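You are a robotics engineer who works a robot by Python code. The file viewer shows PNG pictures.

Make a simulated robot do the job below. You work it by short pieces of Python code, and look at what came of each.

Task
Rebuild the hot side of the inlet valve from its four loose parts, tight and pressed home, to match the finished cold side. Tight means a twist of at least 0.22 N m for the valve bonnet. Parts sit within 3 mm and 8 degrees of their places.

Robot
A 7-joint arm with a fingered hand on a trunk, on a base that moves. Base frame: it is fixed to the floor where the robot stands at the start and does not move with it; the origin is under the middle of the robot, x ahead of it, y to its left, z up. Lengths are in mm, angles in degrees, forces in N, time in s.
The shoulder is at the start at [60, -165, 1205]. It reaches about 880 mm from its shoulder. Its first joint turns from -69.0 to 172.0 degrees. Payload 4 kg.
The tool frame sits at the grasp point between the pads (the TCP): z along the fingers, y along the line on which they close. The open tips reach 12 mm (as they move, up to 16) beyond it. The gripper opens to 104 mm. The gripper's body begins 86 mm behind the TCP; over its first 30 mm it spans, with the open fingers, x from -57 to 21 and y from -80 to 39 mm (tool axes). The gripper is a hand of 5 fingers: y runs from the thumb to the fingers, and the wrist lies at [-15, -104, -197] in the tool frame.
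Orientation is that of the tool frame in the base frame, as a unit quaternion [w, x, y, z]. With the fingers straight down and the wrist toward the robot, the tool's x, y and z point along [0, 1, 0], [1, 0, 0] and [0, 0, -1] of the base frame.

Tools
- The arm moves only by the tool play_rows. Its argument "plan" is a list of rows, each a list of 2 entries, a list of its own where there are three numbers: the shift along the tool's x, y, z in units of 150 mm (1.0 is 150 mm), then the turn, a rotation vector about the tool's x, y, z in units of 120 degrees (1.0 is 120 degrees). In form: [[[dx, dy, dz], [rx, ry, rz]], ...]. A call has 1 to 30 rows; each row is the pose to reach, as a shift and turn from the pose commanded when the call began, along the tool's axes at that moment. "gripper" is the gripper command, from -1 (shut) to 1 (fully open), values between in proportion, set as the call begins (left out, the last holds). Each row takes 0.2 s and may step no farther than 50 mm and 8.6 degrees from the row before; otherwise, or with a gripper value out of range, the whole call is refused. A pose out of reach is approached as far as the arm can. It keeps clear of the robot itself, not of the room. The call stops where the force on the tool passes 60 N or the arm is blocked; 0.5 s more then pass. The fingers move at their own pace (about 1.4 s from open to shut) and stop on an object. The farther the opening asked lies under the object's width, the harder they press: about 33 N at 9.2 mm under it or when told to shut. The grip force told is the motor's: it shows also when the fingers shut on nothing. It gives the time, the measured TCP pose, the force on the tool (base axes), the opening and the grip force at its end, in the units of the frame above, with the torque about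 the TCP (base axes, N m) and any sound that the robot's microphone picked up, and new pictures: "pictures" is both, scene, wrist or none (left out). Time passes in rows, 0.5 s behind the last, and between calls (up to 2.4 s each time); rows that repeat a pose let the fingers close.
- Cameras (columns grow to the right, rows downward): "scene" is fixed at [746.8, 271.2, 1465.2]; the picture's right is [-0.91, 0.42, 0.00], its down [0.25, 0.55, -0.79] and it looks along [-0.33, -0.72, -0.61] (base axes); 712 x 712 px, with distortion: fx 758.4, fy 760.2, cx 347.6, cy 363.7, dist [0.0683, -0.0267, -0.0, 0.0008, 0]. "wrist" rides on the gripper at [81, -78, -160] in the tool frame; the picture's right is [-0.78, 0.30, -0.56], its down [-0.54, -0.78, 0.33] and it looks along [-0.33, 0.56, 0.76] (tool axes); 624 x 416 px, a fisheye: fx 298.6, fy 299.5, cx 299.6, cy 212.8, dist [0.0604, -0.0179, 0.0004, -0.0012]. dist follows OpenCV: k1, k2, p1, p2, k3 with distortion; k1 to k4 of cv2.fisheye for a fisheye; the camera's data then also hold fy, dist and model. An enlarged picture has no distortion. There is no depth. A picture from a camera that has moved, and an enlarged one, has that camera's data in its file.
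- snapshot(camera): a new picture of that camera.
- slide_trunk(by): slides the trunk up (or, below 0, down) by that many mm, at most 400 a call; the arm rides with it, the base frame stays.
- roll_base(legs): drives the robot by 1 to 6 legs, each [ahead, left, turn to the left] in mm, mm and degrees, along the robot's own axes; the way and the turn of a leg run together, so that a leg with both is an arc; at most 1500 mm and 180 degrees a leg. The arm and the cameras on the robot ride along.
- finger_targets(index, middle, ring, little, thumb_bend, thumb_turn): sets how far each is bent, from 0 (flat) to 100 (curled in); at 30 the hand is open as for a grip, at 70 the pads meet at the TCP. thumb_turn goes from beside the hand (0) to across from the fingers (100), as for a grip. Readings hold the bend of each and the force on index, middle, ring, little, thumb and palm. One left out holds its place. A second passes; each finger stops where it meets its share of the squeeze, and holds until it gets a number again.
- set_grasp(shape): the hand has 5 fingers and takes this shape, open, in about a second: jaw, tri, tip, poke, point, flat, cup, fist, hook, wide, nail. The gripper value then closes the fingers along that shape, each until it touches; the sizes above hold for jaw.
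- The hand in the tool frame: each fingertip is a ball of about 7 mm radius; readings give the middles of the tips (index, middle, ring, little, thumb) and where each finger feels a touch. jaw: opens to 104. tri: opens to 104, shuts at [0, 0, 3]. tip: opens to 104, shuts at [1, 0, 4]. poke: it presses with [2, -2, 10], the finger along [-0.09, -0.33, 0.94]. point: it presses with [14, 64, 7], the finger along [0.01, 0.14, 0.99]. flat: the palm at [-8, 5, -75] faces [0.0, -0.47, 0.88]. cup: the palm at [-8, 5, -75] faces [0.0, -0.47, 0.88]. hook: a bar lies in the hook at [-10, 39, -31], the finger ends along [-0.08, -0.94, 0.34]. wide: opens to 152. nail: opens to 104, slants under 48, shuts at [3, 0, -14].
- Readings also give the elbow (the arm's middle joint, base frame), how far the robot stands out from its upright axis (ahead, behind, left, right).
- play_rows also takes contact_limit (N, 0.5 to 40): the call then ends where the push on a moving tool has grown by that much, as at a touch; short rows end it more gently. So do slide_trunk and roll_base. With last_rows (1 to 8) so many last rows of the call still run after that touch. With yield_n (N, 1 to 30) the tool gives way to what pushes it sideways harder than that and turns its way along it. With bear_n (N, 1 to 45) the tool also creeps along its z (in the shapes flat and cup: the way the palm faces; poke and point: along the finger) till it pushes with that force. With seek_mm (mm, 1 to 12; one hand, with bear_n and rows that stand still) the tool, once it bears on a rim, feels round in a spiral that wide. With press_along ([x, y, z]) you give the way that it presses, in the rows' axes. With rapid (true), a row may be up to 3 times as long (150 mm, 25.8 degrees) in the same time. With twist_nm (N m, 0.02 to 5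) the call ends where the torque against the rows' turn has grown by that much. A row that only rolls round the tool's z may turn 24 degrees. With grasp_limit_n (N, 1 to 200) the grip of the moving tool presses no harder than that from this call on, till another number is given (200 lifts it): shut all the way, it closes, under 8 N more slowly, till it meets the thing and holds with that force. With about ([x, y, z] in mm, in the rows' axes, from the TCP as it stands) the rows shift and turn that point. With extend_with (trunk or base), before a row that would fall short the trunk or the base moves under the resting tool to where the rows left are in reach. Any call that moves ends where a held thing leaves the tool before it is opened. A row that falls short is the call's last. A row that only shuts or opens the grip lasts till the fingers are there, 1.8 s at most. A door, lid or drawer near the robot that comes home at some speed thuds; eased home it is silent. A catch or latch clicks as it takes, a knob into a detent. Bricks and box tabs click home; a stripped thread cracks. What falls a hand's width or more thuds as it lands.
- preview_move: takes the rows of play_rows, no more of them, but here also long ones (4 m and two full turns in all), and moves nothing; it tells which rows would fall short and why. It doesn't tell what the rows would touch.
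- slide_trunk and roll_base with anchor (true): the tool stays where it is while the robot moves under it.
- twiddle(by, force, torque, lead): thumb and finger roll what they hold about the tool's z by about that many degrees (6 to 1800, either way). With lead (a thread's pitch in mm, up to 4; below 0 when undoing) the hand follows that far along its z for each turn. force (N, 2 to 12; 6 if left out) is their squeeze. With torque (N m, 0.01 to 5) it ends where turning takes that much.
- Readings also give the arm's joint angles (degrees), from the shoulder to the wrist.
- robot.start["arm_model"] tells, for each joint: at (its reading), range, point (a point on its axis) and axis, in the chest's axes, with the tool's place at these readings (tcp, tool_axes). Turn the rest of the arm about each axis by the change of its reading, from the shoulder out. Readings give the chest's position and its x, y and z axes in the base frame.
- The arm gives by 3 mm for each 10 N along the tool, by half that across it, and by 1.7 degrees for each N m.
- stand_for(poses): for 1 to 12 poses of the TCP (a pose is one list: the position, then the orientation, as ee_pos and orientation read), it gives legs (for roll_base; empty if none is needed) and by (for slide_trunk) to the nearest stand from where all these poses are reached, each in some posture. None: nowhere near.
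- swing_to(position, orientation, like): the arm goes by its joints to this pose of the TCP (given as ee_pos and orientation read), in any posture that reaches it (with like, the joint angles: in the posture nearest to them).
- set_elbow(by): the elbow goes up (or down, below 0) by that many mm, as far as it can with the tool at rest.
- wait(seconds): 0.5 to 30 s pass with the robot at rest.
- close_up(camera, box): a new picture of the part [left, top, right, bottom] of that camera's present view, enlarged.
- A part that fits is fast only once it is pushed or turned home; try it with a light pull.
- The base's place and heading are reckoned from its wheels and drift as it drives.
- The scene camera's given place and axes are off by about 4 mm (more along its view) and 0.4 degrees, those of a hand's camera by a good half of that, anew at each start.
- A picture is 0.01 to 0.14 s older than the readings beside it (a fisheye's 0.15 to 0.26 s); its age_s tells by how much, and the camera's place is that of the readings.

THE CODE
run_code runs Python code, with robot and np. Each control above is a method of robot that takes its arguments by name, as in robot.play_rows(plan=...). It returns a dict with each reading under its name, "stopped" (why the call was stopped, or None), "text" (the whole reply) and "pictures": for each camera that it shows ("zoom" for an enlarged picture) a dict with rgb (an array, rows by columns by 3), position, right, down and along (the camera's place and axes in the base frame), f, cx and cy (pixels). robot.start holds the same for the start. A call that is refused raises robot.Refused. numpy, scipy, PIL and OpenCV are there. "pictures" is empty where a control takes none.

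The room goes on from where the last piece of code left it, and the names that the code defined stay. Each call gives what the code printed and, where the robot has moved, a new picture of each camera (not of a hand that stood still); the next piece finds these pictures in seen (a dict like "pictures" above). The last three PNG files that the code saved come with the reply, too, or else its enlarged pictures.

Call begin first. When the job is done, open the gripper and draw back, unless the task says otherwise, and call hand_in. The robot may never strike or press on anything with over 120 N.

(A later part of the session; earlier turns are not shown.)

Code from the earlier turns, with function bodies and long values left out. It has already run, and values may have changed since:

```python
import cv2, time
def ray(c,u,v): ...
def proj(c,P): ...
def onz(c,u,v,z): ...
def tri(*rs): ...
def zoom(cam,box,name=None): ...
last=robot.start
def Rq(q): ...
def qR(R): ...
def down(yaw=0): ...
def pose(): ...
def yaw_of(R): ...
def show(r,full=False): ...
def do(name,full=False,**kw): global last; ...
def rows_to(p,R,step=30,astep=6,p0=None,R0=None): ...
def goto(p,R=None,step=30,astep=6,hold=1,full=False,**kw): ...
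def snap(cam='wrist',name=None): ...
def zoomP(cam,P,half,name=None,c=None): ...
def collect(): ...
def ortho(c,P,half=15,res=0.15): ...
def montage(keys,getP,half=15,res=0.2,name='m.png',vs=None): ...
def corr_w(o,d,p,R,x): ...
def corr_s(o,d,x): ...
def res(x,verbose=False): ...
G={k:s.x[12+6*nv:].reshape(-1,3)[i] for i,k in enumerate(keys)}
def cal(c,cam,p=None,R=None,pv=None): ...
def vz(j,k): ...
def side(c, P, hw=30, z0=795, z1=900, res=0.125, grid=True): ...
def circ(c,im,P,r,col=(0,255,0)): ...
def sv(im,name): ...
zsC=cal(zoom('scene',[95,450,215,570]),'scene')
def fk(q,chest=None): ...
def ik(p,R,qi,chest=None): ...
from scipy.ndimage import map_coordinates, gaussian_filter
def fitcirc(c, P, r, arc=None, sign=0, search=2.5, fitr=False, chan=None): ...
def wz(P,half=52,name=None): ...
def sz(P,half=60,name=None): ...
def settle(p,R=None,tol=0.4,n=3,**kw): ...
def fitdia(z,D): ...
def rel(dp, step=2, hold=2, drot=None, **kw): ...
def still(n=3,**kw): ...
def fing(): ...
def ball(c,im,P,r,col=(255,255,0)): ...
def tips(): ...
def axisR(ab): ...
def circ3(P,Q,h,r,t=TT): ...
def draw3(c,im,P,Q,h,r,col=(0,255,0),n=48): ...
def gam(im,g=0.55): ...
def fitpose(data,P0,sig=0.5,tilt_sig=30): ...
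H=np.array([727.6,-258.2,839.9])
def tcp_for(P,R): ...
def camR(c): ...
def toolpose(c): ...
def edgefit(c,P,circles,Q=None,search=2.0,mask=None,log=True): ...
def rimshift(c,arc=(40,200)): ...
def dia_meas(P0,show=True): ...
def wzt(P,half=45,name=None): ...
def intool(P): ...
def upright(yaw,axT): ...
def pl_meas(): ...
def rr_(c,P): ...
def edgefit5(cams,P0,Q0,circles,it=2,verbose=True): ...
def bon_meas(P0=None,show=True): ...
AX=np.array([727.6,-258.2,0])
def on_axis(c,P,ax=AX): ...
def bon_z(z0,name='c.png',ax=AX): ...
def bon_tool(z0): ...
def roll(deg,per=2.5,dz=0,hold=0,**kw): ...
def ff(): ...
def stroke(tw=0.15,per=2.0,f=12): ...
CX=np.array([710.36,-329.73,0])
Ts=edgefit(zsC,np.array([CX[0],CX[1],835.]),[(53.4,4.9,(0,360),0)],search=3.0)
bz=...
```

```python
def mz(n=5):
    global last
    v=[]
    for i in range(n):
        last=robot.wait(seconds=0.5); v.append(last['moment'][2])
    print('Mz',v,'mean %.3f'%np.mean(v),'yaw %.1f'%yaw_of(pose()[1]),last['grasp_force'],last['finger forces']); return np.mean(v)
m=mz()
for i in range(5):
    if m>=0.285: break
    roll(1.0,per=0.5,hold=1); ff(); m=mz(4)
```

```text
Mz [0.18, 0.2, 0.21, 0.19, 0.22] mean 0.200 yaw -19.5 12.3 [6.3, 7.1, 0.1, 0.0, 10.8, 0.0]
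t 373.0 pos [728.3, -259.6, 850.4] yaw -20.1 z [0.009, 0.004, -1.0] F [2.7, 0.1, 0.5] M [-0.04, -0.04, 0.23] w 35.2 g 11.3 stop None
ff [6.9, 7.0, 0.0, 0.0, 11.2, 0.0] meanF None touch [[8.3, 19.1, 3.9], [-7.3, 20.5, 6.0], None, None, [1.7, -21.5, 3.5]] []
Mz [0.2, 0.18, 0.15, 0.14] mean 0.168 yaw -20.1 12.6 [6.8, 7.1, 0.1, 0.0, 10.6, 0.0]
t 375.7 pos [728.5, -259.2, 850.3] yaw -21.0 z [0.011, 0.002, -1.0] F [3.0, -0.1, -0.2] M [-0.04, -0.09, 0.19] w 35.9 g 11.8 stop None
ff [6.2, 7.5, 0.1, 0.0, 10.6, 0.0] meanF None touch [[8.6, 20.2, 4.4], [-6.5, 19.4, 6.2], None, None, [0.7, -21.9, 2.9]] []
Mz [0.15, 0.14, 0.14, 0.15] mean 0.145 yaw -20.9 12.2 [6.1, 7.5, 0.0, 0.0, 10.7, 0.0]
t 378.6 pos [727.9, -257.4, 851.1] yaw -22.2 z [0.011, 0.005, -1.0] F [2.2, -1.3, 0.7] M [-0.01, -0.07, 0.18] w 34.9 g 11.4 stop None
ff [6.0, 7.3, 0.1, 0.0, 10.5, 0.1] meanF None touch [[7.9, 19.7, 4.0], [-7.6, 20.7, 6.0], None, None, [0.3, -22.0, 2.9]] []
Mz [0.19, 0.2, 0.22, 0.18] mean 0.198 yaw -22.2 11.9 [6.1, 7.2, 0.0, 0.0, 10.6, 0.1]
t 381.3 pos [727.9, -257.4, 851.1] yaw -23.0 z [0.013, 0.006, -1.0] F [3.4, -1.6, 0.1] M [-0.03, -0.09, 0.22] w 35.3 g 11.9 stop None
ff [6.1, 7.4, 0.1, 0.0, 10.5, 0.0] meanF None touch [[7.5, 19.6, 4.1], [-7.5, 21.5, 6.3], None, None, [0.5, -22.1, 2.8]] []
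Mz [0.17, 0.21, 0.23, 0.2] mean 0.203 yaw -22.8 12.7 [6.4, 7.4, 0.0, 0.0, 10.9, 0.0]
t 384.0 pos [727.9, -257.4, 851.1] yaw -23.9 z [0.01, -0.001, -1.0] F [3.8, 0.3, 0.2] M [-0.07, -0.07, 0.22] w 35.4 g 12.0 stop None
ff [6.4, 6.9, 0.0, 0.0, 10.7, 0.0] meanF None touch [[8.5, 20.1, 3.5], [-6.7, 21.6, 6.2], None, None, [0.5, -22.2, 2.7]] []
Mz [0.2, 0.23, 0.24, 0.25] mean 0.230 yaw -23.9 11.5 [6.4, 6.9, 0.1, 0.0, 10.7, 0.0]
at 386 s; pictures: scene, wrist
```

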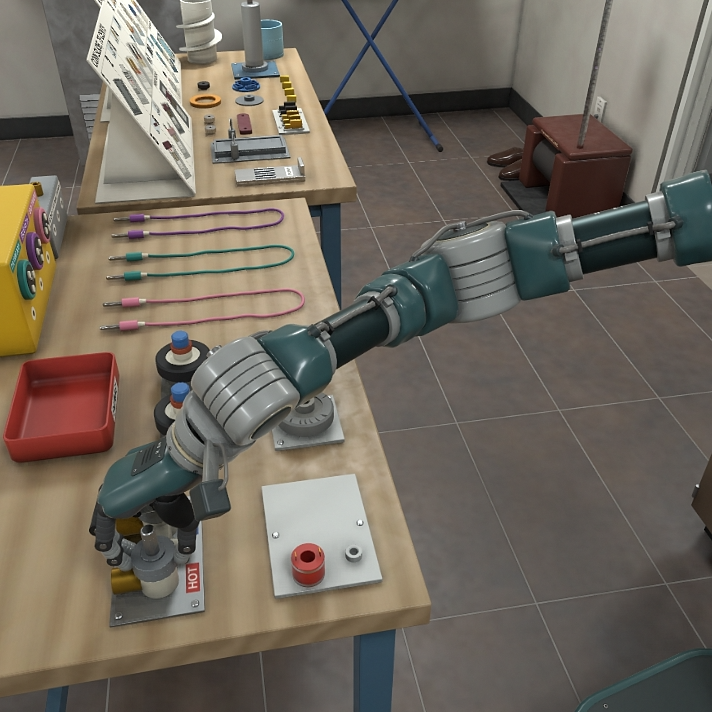

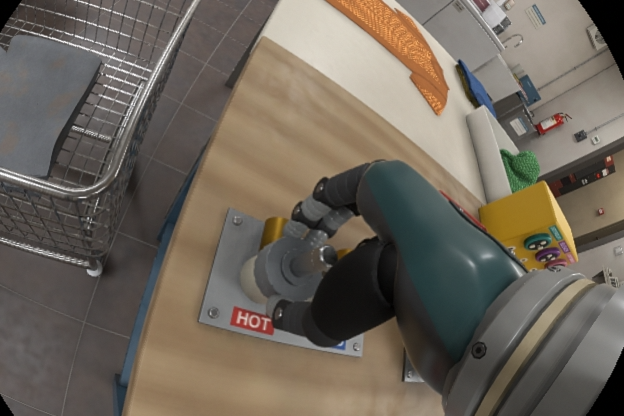

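```python
def knurl(z0=834.5):
    zs=sz([AX[0],AX[1],850],half=40)
    g=zs['rgb'].astype(float).mean(2)
    th=np.radians(np.arange(20,160,0.5)); hs=np.arange(11,16.5,0.5)
    prof=np.zeros(len(th))
    # outline of the top edge: brightest-gradient radius
    rs_=np.arange(19.5,23.5,0.05); M=[]
    for r in rs_:
        M.append(map_coordinates(g,proj(zs,np.stack([AX[0]+r*np.cos(th),AX[1]+r*np.sin(th),np.full(len(th),z0+18.0)],1)).T[::-1],order=1))
    M=np.array(M); Dm=np.diff(gaussian_filter(M,(2,1)),axis=0); rr=rs_[Dm.argmin(0)]
    rr=rr-np.polyval(np.polyfit(th,rr,3),th)
    out=[(abs((rr*np.exp(-1j*n*th)).mean()),n) for n in range(14,36)]; a,n=max(out)
    print('lobes',n,'amp %.2f'%a,'phase deg %.1f of %.1f'%((-np.degrees(np.angle((rr*np.exp(-1j*n*th)).mean()))/n)%(360/n),360/n))
    return zs
still(3,gripper=0.1)
roll(yaw_of(pose()[1])-18,per=4,hold=2,contact_limit=4); k0=knurl(); mz(3)
still(5,gripper=-1,grasp_limit_n=18); ff(); m0=mz(3)
roll(28,per=1.0,twist_nm=0.27); ff(); m=mz(4); k1=knurl()
sv(np.hstack([k0['rgb'],k1['rgb']]),'a.png')
```

```text
t 387.9 pos [728.4, -258.7, 850.5] yaw -24.5 z [0.006, 0.002, -1.0] F [0.4, 0.6, 0.2] M [-0.03, 0.0, -0.01] w 57.6 g 0.2 stop None
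t 390.6 pos [728.4, -258.9, 850.3] yaw 18.1 z [0.011, 0.005, -1.0] F [0.1, 0.4, -0.5] M [-0.04, 0.02, 0.02] w 57.6 g 0.0 stop None
lobes 19 amp 0.10 phase deg 18.9 of 18.9
Mz [-0.03, -0.01, 0.01] mean -0.010 yaw 18.0 0.1 [0.0, 0.1, 0.0, 0.0, 0.0, 0.1]
t 394.4 pos [727.4, -258.1, 850.9] yaw 18.1 z [0.011, 0.005, -1.0] F [-0.1, 0.2, -0.5] M [0.02, 0.01, 0.02] w 35.0 g 18.3 stop None
ff [9.0, 8.1, 0.0, 0.0, 16.8, 0.0] meanF [0.38, 0.37, -0.06] touch [[7.9, 21.5, 4.2], [-7.2, 20.1, 3.9], None, None, [-0.2, -21.1, 3.7]] []
Mz [0.03, 0.0, 0.04] mean 0.023 yaw 18.1 18.2 [8.9, 8.2, 0.0, 0.0, 16.8, 0.1]
t 403.8 pos [727.3, -258.5, 850.7] yaw -9.2 z [0.009, 0.008, -1.0] F [0.3, -0.3, -0.5] M [-0.01, -0.02, 0.28] w 34.6 g 17.9 stop None
ff [10.1, 7.6, 0.0, 0.1, 18.3, 0.1] meanF None touch [[7.9, 20.9, 4.2], [-7.1, 20.4, 3.9], None, None, [1.0, -20.5, 2.9]] []
Mz [0.28, 0.32, 0.3, 0.31] mean 0.303 yaw -9.2 18.3 [9.8, 7.3, 0.0, 0.0, 18.5, 0.0]
lobes 18 amp 0.12 phase deg 11.5 of 20.0
at 406 s; pictures: scene, wrist, a.png
```

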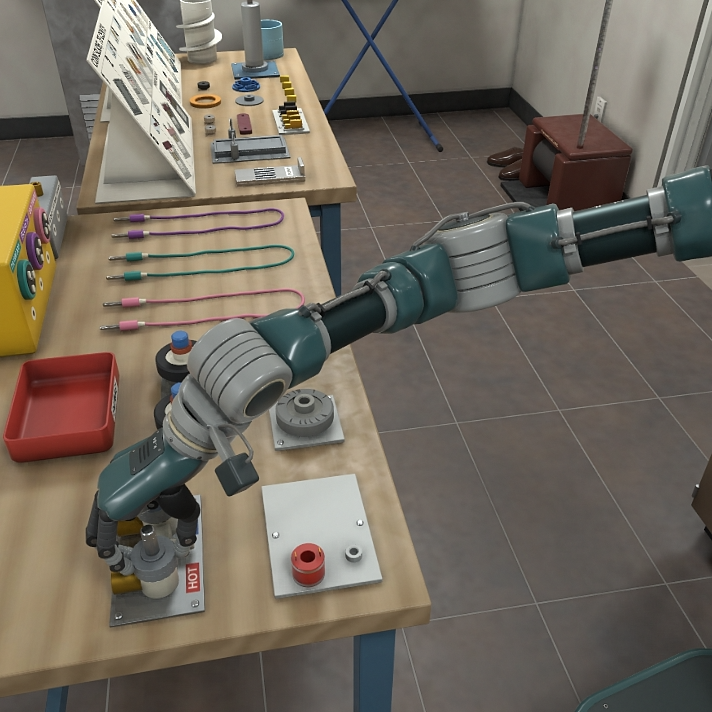

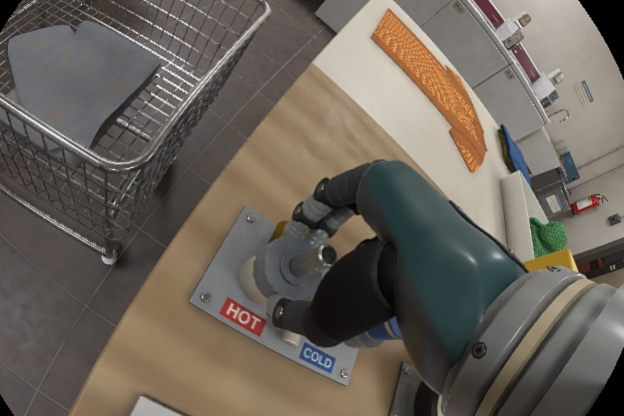

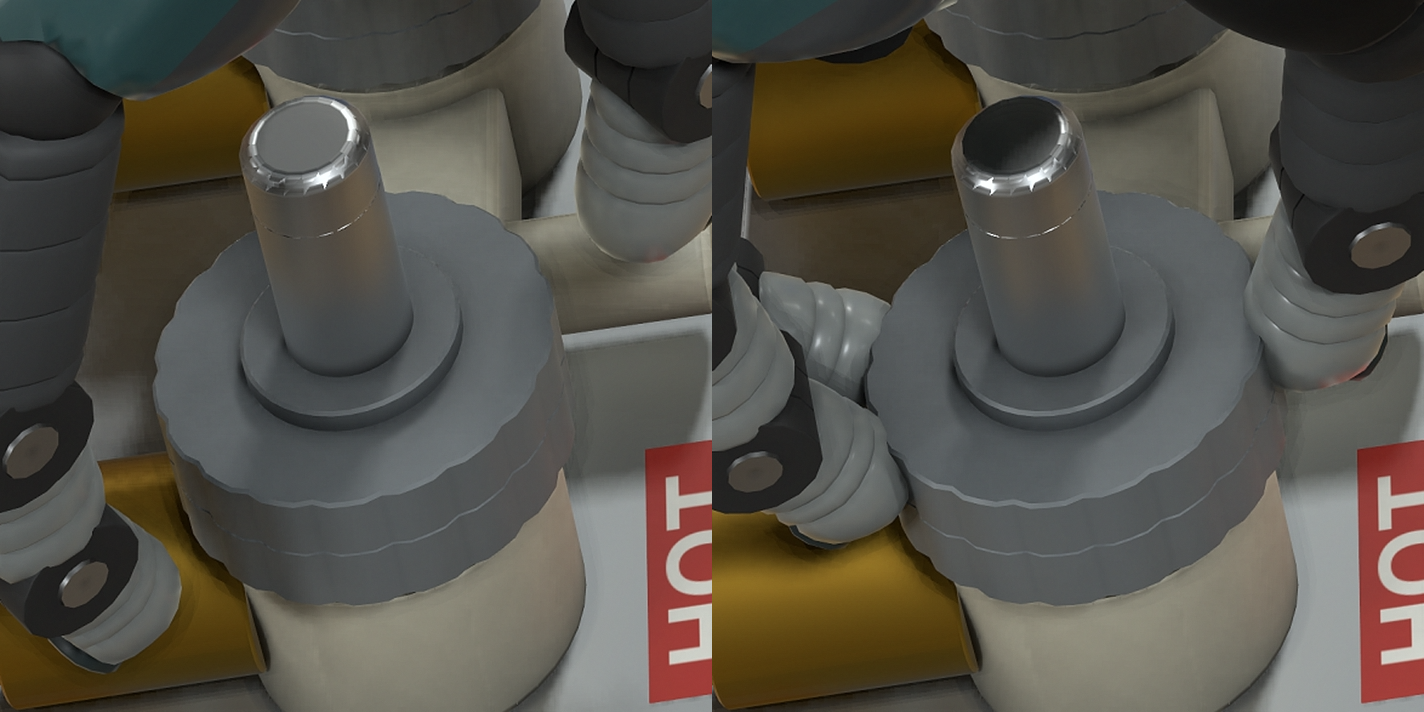

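```python
roll(6,per=0.6,twist_nm=0.08); ff(); m=mz(4); k2=sz([AX[0],AX[1],850],half=40)
a=[k['rgb'][440:620,150:590] for k in (k0,k1,k2)]
sv(cv2.resize(gam(np.vstack(a),0.7),None,fx=2,fy=2,interpolation=cv2.INTER_CUBIC),'a.png')
```

```text
t 408.5 pos [727.0, -258.1, 850.8] yaw -14.1 z [0.012, 0.007, -1.0] F [4.1, -0.6, -0.4] M [0.01, -0.01, 0.32] w 34.3 g 18.3 stop stopped in row 10: the torque grew by the amount asked; the commanded pose is now the measured one
ff [10.8, 8.7, 0.0, 0.0, 17.4, 0.0] meanF None touch [[7.6, 20.7, 3.9], [-6.4, 21.5, 4.6], None, None, [-0.5, -20.6, 3.6]] []
Mz [0.38, 0.41, 0.4, 0.41] mean 0.400 yaw -14.1 17.6 [11.1, 8.5, 0.0, 0.0, 17.8, 0.0]
at 411 s; pictures: scene, wrist, a.png
```

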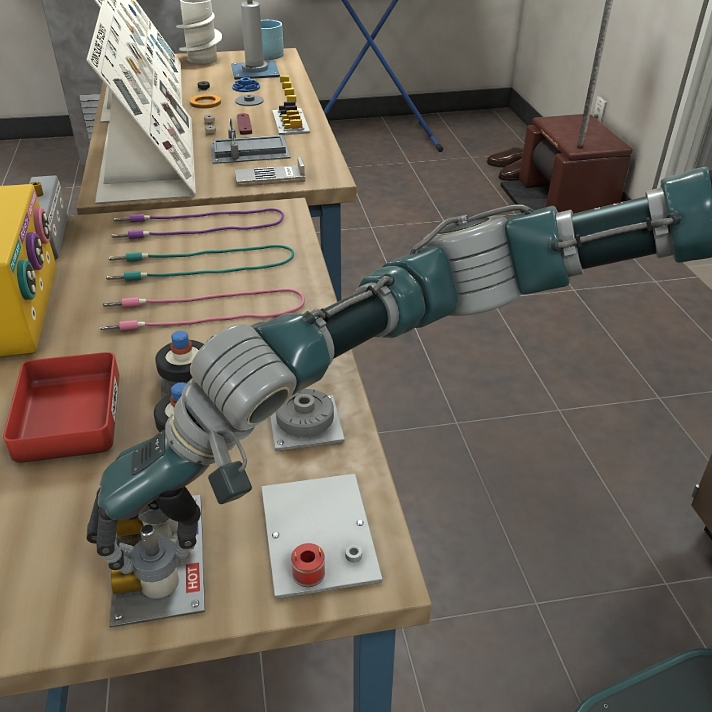

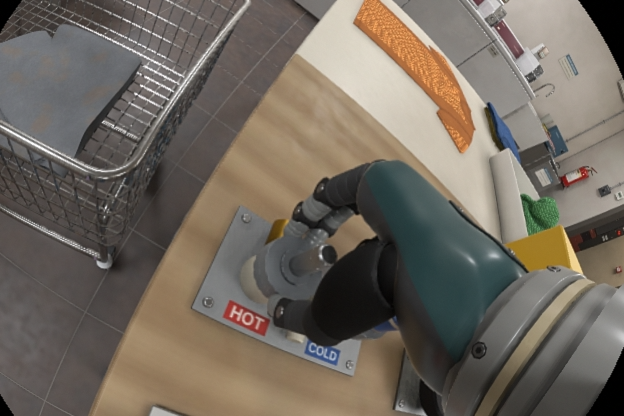

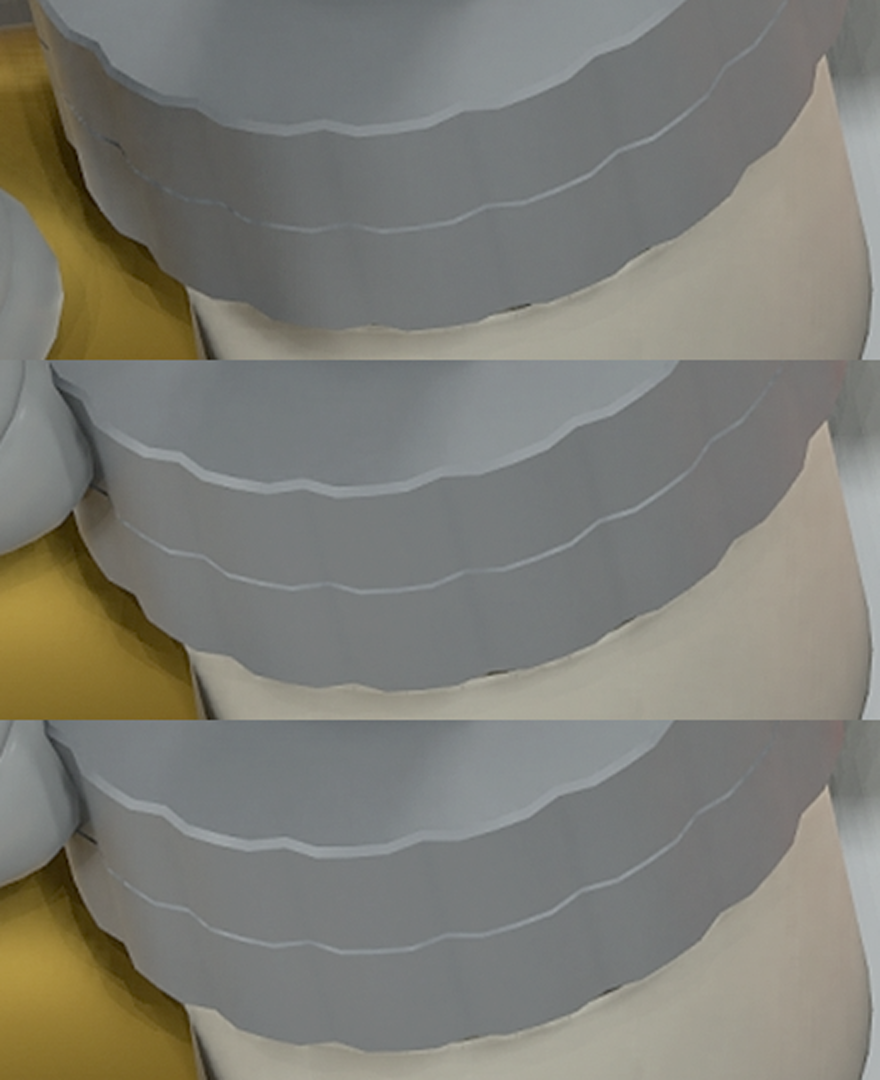

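```python
print([l for l in last['text'].split('\n')][-3:])
still(4,gripper=0.1); ff()
rel([0,0,30],step=5,hold=1,contact_limit=4)
goto([727.6,-258.2,935],down(-12),step=10,hold=3)
bz=bon_z(834.5)
CO=G['coil top']; CT=G['cold tube top']
def gridim(im,half,res):
    im=im.copy(); n=im.shape[0]
    cv2.drawMarker(im,(n//2,n//2),(0,255,0),cv2.MARKER_CROSS,11,1); return im
row1=[gridim(ortho(vz(j,'cold tube top'),[CT[0],CT[1],884.6],half=22,res=0.1),22,0.1) for j in (1,2,3)]
row2=[gridim(ortho(vz(j,'coil top'),[CO[0],CO[1],834.8],half=22,res=0.1),22,0.1) for j in (1,3,5)]
sv(np.vstack([np.hstack(row1),np.hstack(row2)]),'a.png')
a=G['screw hot/label']-G['screw cold/label']; print('plate axis',np.degrees(np.arctan2(a[1],a[0]))); a=G['hot hole']-CT; print(np.degrees(np.arctan2(a[1],a[0])))
```

```text
['stands out: [787.0, 240.0, 240.0, 435.0]', 'chest position: [4.9, -3.2, 1151.3]', 'chest axes: [[1.0, 0.0, -0.0039], [0.0, 1.0, 0.003], [0.0039, -0.003, 1.0]]']
t 412.5 pos [728.0, -257.9, 850.7] yaw -14.7 z [0.011, 0.006, -1.0] F [0.1, 0.4, -0.3] M [0.01, -0.01, -0.02] w 57.3 g 0.0 stop None
ff [0.0, 0.1, 0.1, 0.0, 0.0, 0.0] meanF [1.2, -0.2, 0.04] touch None []
t 414.3 pos [727.6, -259.1, 881.2] yaw -14.7 z [0.011, 0.006, -1.0] F [-0.6, -0.8, -0.2] M [0.01, 0.03, 0.0] w 57.3 g 0.0 stop None
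t 416.2 pos [726.4, -257.1, 934.3] yaw -12.0 z [0.005, 0.004, -1.0] F [0.1, 0.6, -0.6] M [0.0, 0.0, 0.01] w 57.3 g 0.0 stop None
bottom z by top 834.17 (side -0.26), by collar 834.40 (side -0.15)
plate axis 76.41693805717799
76.46451742754697
at 416 s; pictures: scene, wrist, c.png, a.png
```

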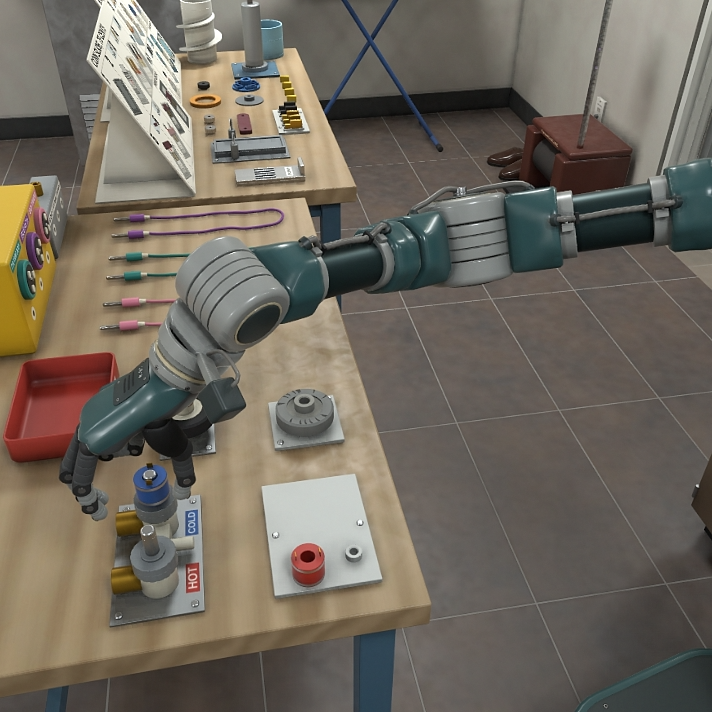

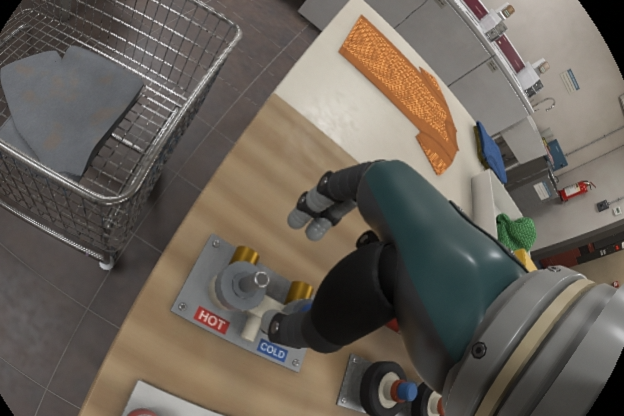

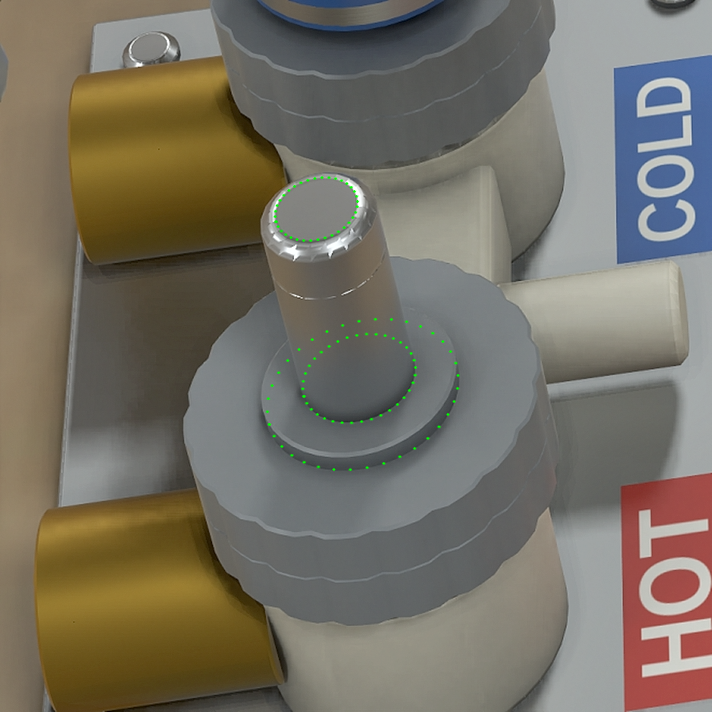

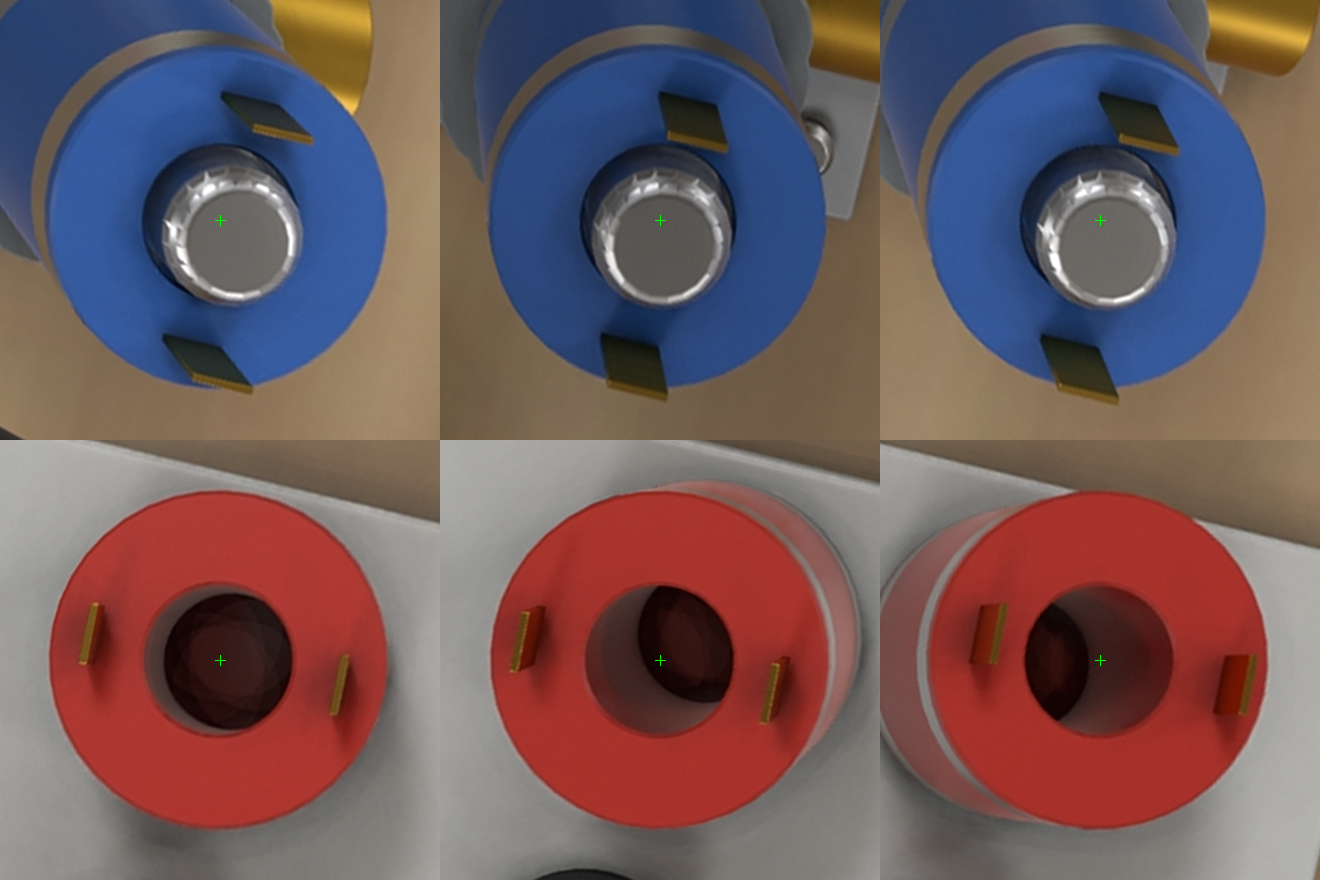

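```python
Y1=-72
tgt=np.array([CO[0],CO[1],900])
print(robot.preview_move(plan=rows_to(tgt+[0,0,30],down(Y1)))['text'].split('\n')[0])
goto(tgt+[0,0,30],down(Y1),step=20,astep=5,hold=2,gripper=-0.03); print(last['joint angles'],last['elbow'])
goto([CO[0],CO[1],865],down(Y1),step=8,hold=3,contact_limit=3); print(last['joint angles'],last['fingertips'])
def coil_tool(ztop,P=None):
    P=np.array([CO[0],CO[1],ztop]) if P is None else P
    z=wzt(P+[0,0,-8],half=55); Pw=edgefit(z,P,[(-0.3,7.4,(0,360),1)],search=3); t=intool(Pw)
    im=z['rgb'].copy(); circ(z,im,Pw-[0,0,0.3],7.4);circ(z,im,Pw-[0,0,0.5],17); sv(im,'a.png'); print('coil top',Pw,'in tool',t); return t
t=coil_tool(834.8)
```

```text
every row is in reach
t 419.8 pos [585.4, -204.8, 931.4] yaw -72.1 z [-0.003, -0.007, -1.0] F [0.5, 0.0, 0.6] M [0.0, 0.02, -0.03] w 49.8 g 0.0 stop None
[79.4, 37.4, -78.7, 93.7, 49.3, -116.0, 117.9] [338.1, -353.9, 1101.6]
t 423.2 pos [587.2, -203.2, 864.8] yaw -71.9 z [0.001, 0.004, -1.0] F [0.0, 0.1, -0.1] M [0.0, 0.0, -0.02] w 49.8 g 0.1 stop None
[78.1, 37.5, -88.6, 91.7, 50.1, -106.0, 123.8] [[9.8, 31.4, 4.4], [-9.5, 33.1, 4.0], [-24.4, -6.8, -55.5], [-36.4, -7.3, -62.0], [0.4, -33.1, 3.5]]
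coil top [ 586.6  -203.17  834.8 ] in tool [-0.63 -0.11 30.  ]
at 423 s; pictures: scene, wrist, a.png
```

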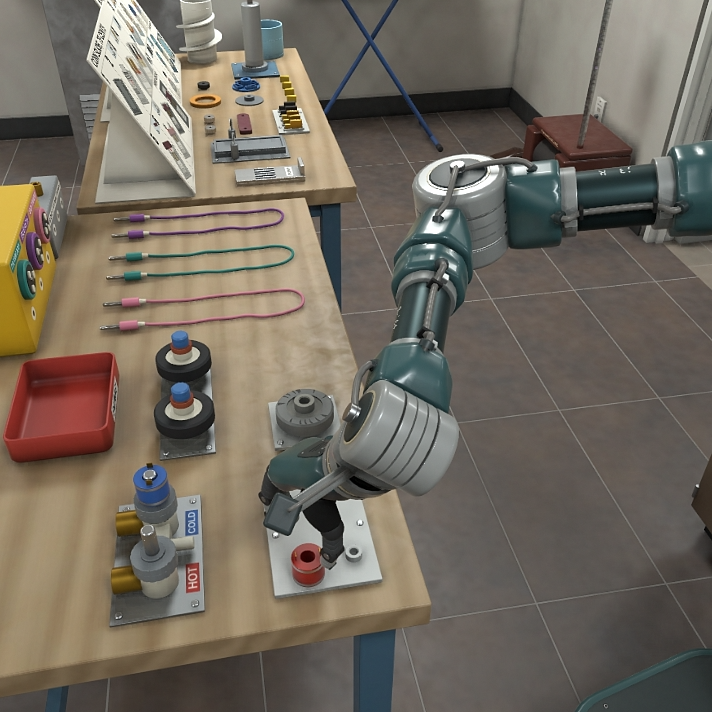

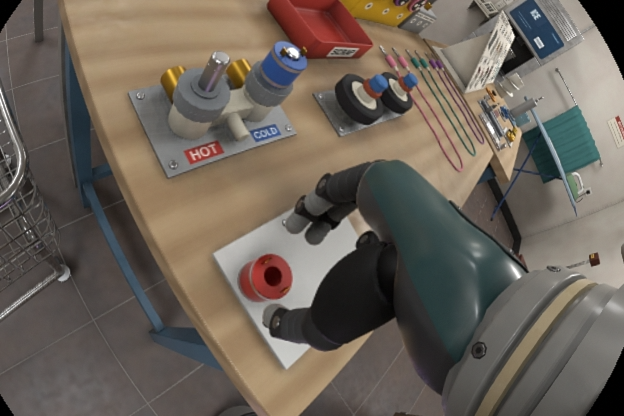

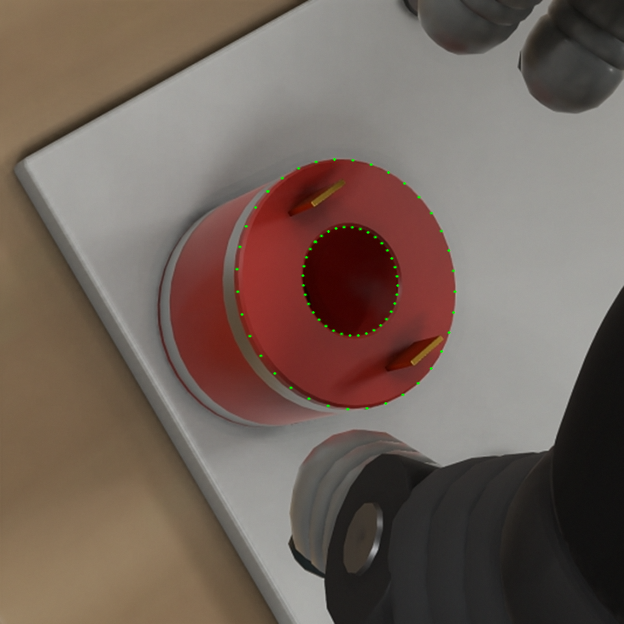

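```python
p,R=pose()
rel(R.apply([-0.6,0,0])+[0,0,-36.5],step=3,hold=3,contact_limit=3); fing()
t=coil_tool(834.8)
still(6,gripper=-1,grasp_limit_n=15); ff(); print(last['fingertips'])
t=coil_tool(834.8)
rel([0,0,10],step=2,hold=1); ff()
rel([0,0,50],step=7,hold=3); ff()
p,R=pose()
z=wzt(p+[0,0,-5],half=55,name='b.png'); zs=sz(p+[0,0,-5],half=45,name='c.png')
```

```text
t 426.6 pos [586.1, -204.4, 827.8] yaw -71.9 z [0.001, 0.004, -1.0] F [-0.3, -0.2, 0.1] M [-0.01, -0.03, 0.0] w 49.8 g 0.0 stop None
tips [9.8, 31.4, 4.4] [0.4, -33.1, 3.5] ff [0.1, 0.0, 0.0, 0.0, 0.1, 0.1] touch None meanF [0.04, 0.07, -0.09] None
coil top [ 586.77 -203.34  834.8 ] in tool [ 0.99 -0.83 -6.99]
t 429.3 pos [586.0, -204.3, 827.9] yaw -71.9 z [0.001, 0.004, -1.0] F [-0.3, -0.6, 0.3] M [-0.04, -0.02, 0.0] w 25.2 g 14.8 stop None
ff [7.2, 5.4, 0.1, 0.1, 12.7, 0.0] meanF [-0.17, -0.06, 0.23] touch [[9.0, 13.7, 3.8], [-7.3, 13.7, 2.9], None, None, [-0.6, -17.9, 3.6]] []
[[8.8, 17.1, 3.8], [-8.5, 18.5, 2.7], [-24.9, -6.9, -65.3], [-37.4, -5.8, -70.6], [-0.2, -23.3, 3.2]]
coil top [ 585.45 -202.1   834.8 ] in tool [ 0.17 -2.29 -6.89]
t 430.9 pos [585.4, -203.7, 837.4] yaw -71.9 z [0.001, 0.004, -1.0] F [0.1, 0.1, -0.9] M [0.02, 0.0, 0.0] w 25.2 g 15.2 stop None
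ff [8.4, 5.6, 0.1, 0.1, 13.8, 0.0] meanF None touch [[8.3, 13.1, 4.1], [-8.1, 14.1, 2.8], None, None, [-0.5, -18.6, 2.7]] []
t 433.2 pos [584.8, -204.9, 888.8] yaw -71.9 z [0.001, 0.004, -1.0] F [0.4, 0.4, -0.3] M [-0.03, 0.03, 0.02] w 25.2 g 15.1 stop None
ff [9.0, 5.2, 0.0, 0.0, 13.2, 0.0] meanF [-0.14, -0.05, -0.32] touch [[6.6, 13.2, 4.3], [-7.2, 14.5, 2.6], None, None, [-0.1, -18.7, 3.2]] []
at 433 s; pictures: scene, wrist, a.png, b.png, c.png
```

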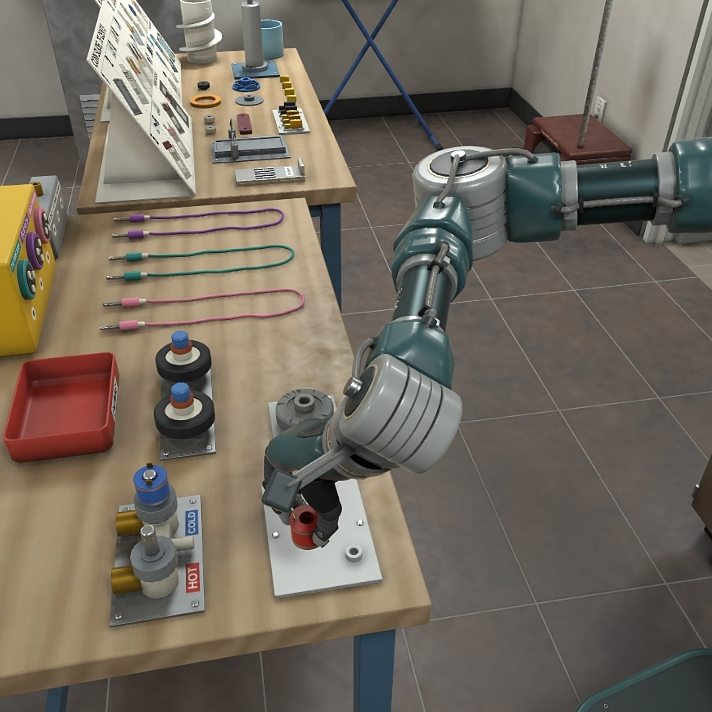

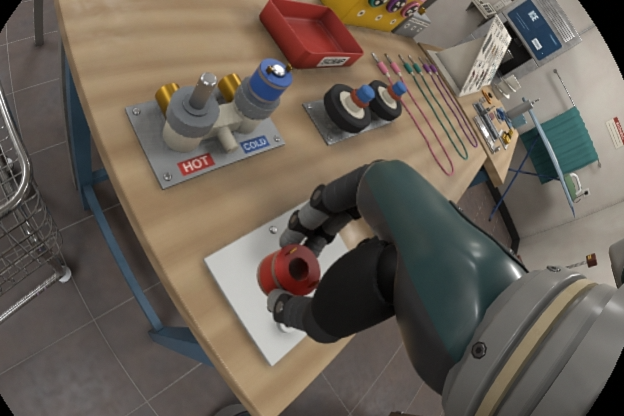

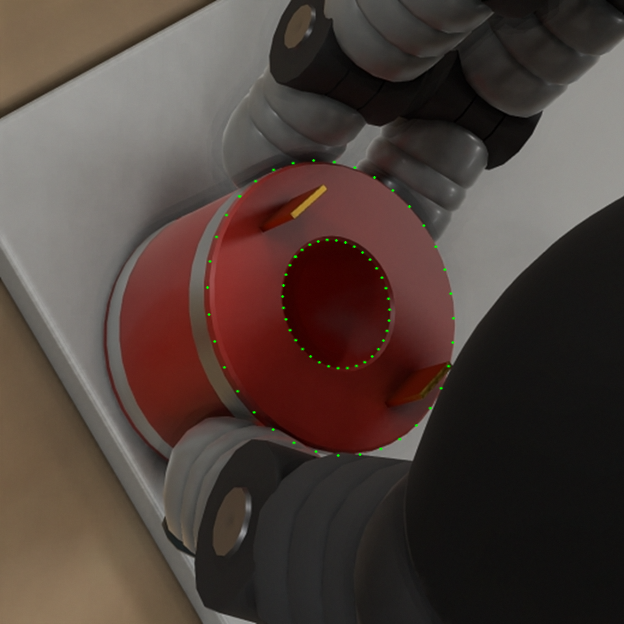

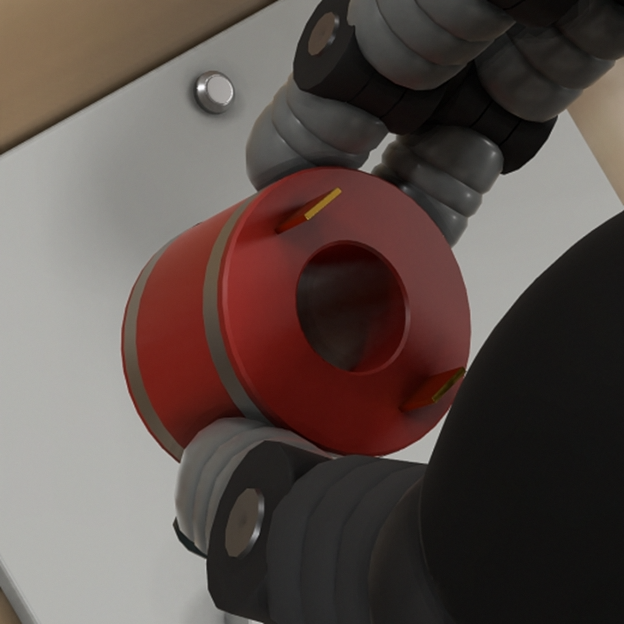

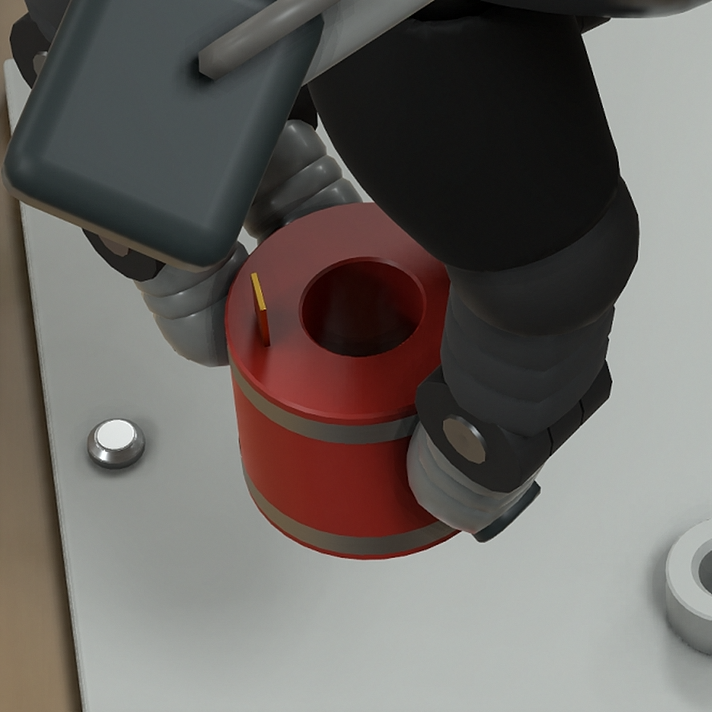

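```python
ztop=p[2]+6.9
a=onz(z,323,204,ztop+7);b=onz(z,450,381,ztop+7); ang=np.degrees(np.arctan2((a-b)[1],(a-b)[0])); print(a,b,np.linalg.norm(a-b),ang,'mid in tool',intool((a+b)/2))
tabT=[intool(a),intool(b)]
Y2=yaw_of(R)+(76.4-ang); print('Y2',Y2)
held=np.array([0.2,-2.3,21.3])
RC=down(Y2)
goto([p[0],p[1],925],step=10,hold=0)
goto([640,-230,945],down(-25),step=15,astep=5,hold=0)
goto(tcp_for([AX[0],AX[1],922],RC),RC,step=15,astep=5,hold=2); ff(); print(last['joint angles'])
goto(tcp_for([AX[0],AX[1],894],RC),RC,step=4,hold=3,contact_limit=3); ff()
def coil_meas(P0=None):
    p,R=pose()
    if P0 is None: P0=p+R.apply(held)
    mid=P0+[0,0,-5]
    z=wzt(mid,half=62); zs=sz(mid,half=50)
    C=edgefit(z,[H[0],H[1],0],[(804.2,19,(100,220),0),(834.9,21.6,(100,220),0),(852.4,21.2,(100,200),0)],search=2.5); sh=np.array([H[0]-C[0],H[1]-C[1],0])
    Tw=edgefit(z,P0,[(27.7,7.4,(0,360),1),(27.5,17,(-60,60),0)],search=2.5); Bw=edgefit(z,P0,[(0.6,17,(110,200),0),(1.0,17,(110,200),0)],search=2.5)
    print('in tool: top',intool(Tw+[0,0,28]),'bottom',intool(Bw))
    z['position']=z['position']+sh; Tw=Tw+sh; Bw=Bw+sh
    Ts=edgefit(zs,P0,[(27.7,7.4,(0,360),1)],search=3.5); Bs=edgefit(zs,P0,[(0.6,17,(20,160),0)],search=3.5)
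    T,e=tri(rr_(z,Tw+[0,0,28]),rr_(zs,Ts+[0,0,28])); Bc,e2=tri(rr_(z,Bw),rr_(zs,Bs))
    print('shift',sh,'top',T-AX,round(e[0],2),'bottom',Bc-AX,round(e2[0],2))
    for c,n,A,B_ in ((z,'b.png',Tw,Bw),(zs,'c.png',Ts,Bs)):
        im=gam(c['rgb'],0.8)
        circ(c,im,A+[0,0,27.7],7.4);circ(c,im,A+[0,0,27.5],17);circ(c,im,B_+[0,0,0.6],17)
        for h,r in ((804.2,19),(834.9,21.6),(852.4,21.2)): circ(c,im,[H[0],H[1],h],r,(0,0,255))
        sv(im,n)
    return T,Bc
T,Bc=coil_meas()
```

```text
[ 597.04 -204.23  902.7 ] [ 572.52 -201.14  902.7 ] 24.706096751164182 -7.178798356909171 mid in tool [  0.7   -2.16 -13.89]
Y2 11.63746701241395
t 434.4 pos [584.8, -204.6, 924.1] yaw -71.9 z [0.001, 0.004, -1.0] F [-0.7, 0.1, -0.7] M [0.03, 0.0, 0.02] w 24.7 g 14.9 stop None
t 436.9 pos [641.8, -230.2, 944.0] yaw -25.2 z [-0.002, 0.003, -1.0] F [0.3, -0.2, 0.0] M [-0.02, 0.01, -0.01] w 24.7 g 15.4 stop None
t 439.2 pos [728.8, -257.8, 943.6] yaw 11.8 z [0.003, -0.003, -1.0] F [-0.3, 0.2, -0.6] M [0.0, -0.01, -0.04] w 25.1 g 15.3 stop None
ff [9.7, 4.9, 0.1, 0.0, 13.8, 0.1] meanF [0.25, 0.18, -0.58] touch [[7.0, 13.0, 4.0], [-7.8, 13.7, 3.4], None, None, [-1.7, -18.0, 2.6]] []
[85.0, 43.4, -81.7, 64.6, 77.6, -56.2, 11.0]
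t 441.7 pos [731.3, -258.4, 914.7] yaw 11.8 z [0.0, 0.0, -1.0] F [-0.3, -1.3, 0.1] M [-0.01, 0.01, 0.02] w 25.1 g 15.0 stop None
ff [9.5, 5.1, 0.0, 0.0, 13.9, 0.0] meanF [-0.23, 0.54, -0.65] touch [[7.4, 12.9, 4.3], [-7.2, 14.0, 3.8], None, None, [-0.7, -18.3, 2.9]] []
in tool: top [-0.49 -2.35 -6.7 ] bottom [-2.46 -0.77 21.3 ]
shift [-1.   -0.05  0.  ] top [  0.9   -1.52 920.81] 0.07 bottom [  1.46  -1.97 893.78] 0.91
at 442 s; pictures: scene, wrist, b.png, c.png
```

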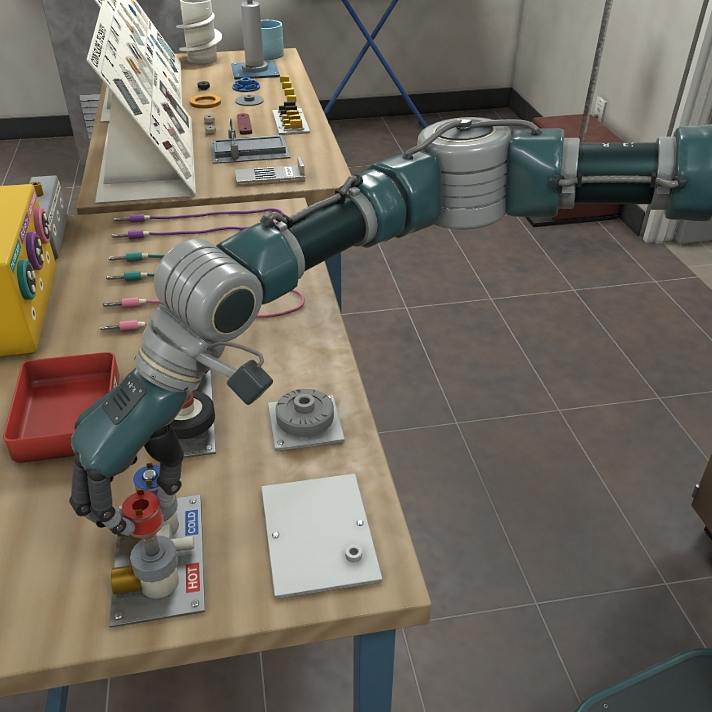

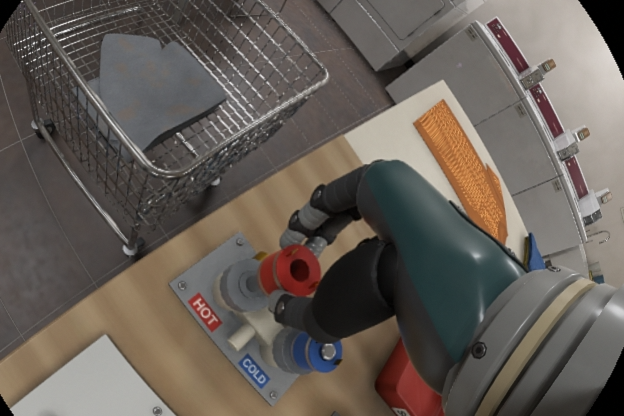

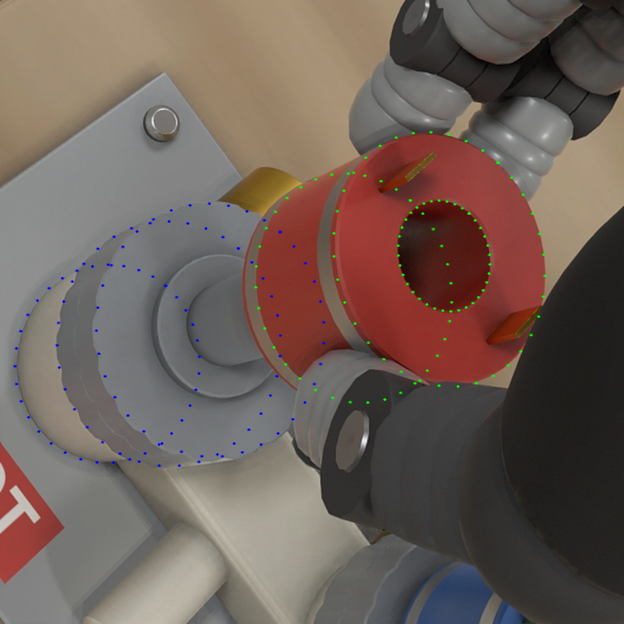

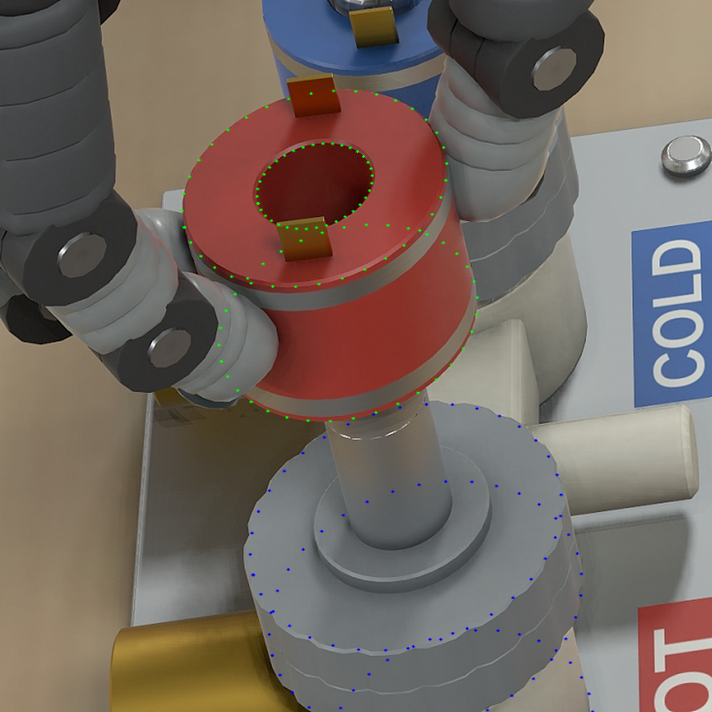

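```python
held=np.array([-0.4,-2.3,21.3])
rel([-1.1,1.7,-3.5],step=1.2,hold=3,contact_limit=3); ff()
T,Bc=coil_meas()
```

```text
t 443.5 pos [728.9, -254.9, 912.6] yaw 11.8 z [-0.001, -0.002, -1.0] F [-0.1, 0.5, -0.7] M [0.02, 0.0, 0.0] w 24.3 g 14.8 stop None
ff [8.5, 5.1, 0.1, 0.1, 13.1, 0.0] meanF [0.06, 0.05, -0.23] touch [[8.0, 12.1, 4.4], [-9.1, 14.4, 3.6], None, None, [-1.7, -19.5, 3.1]] []
in tool: top [-1.28 -2.74 -6.7 ] bottom [-3.11 -0.94 21.3 ]
shift [ 0.19 -0.55  0.  ] top [ -0.19   0.43 917.92] 0.08 bottom [  0.55   0.1  890.85] 1.0
at 444 s; pictures: scene, wrist, b.png, c.png
```

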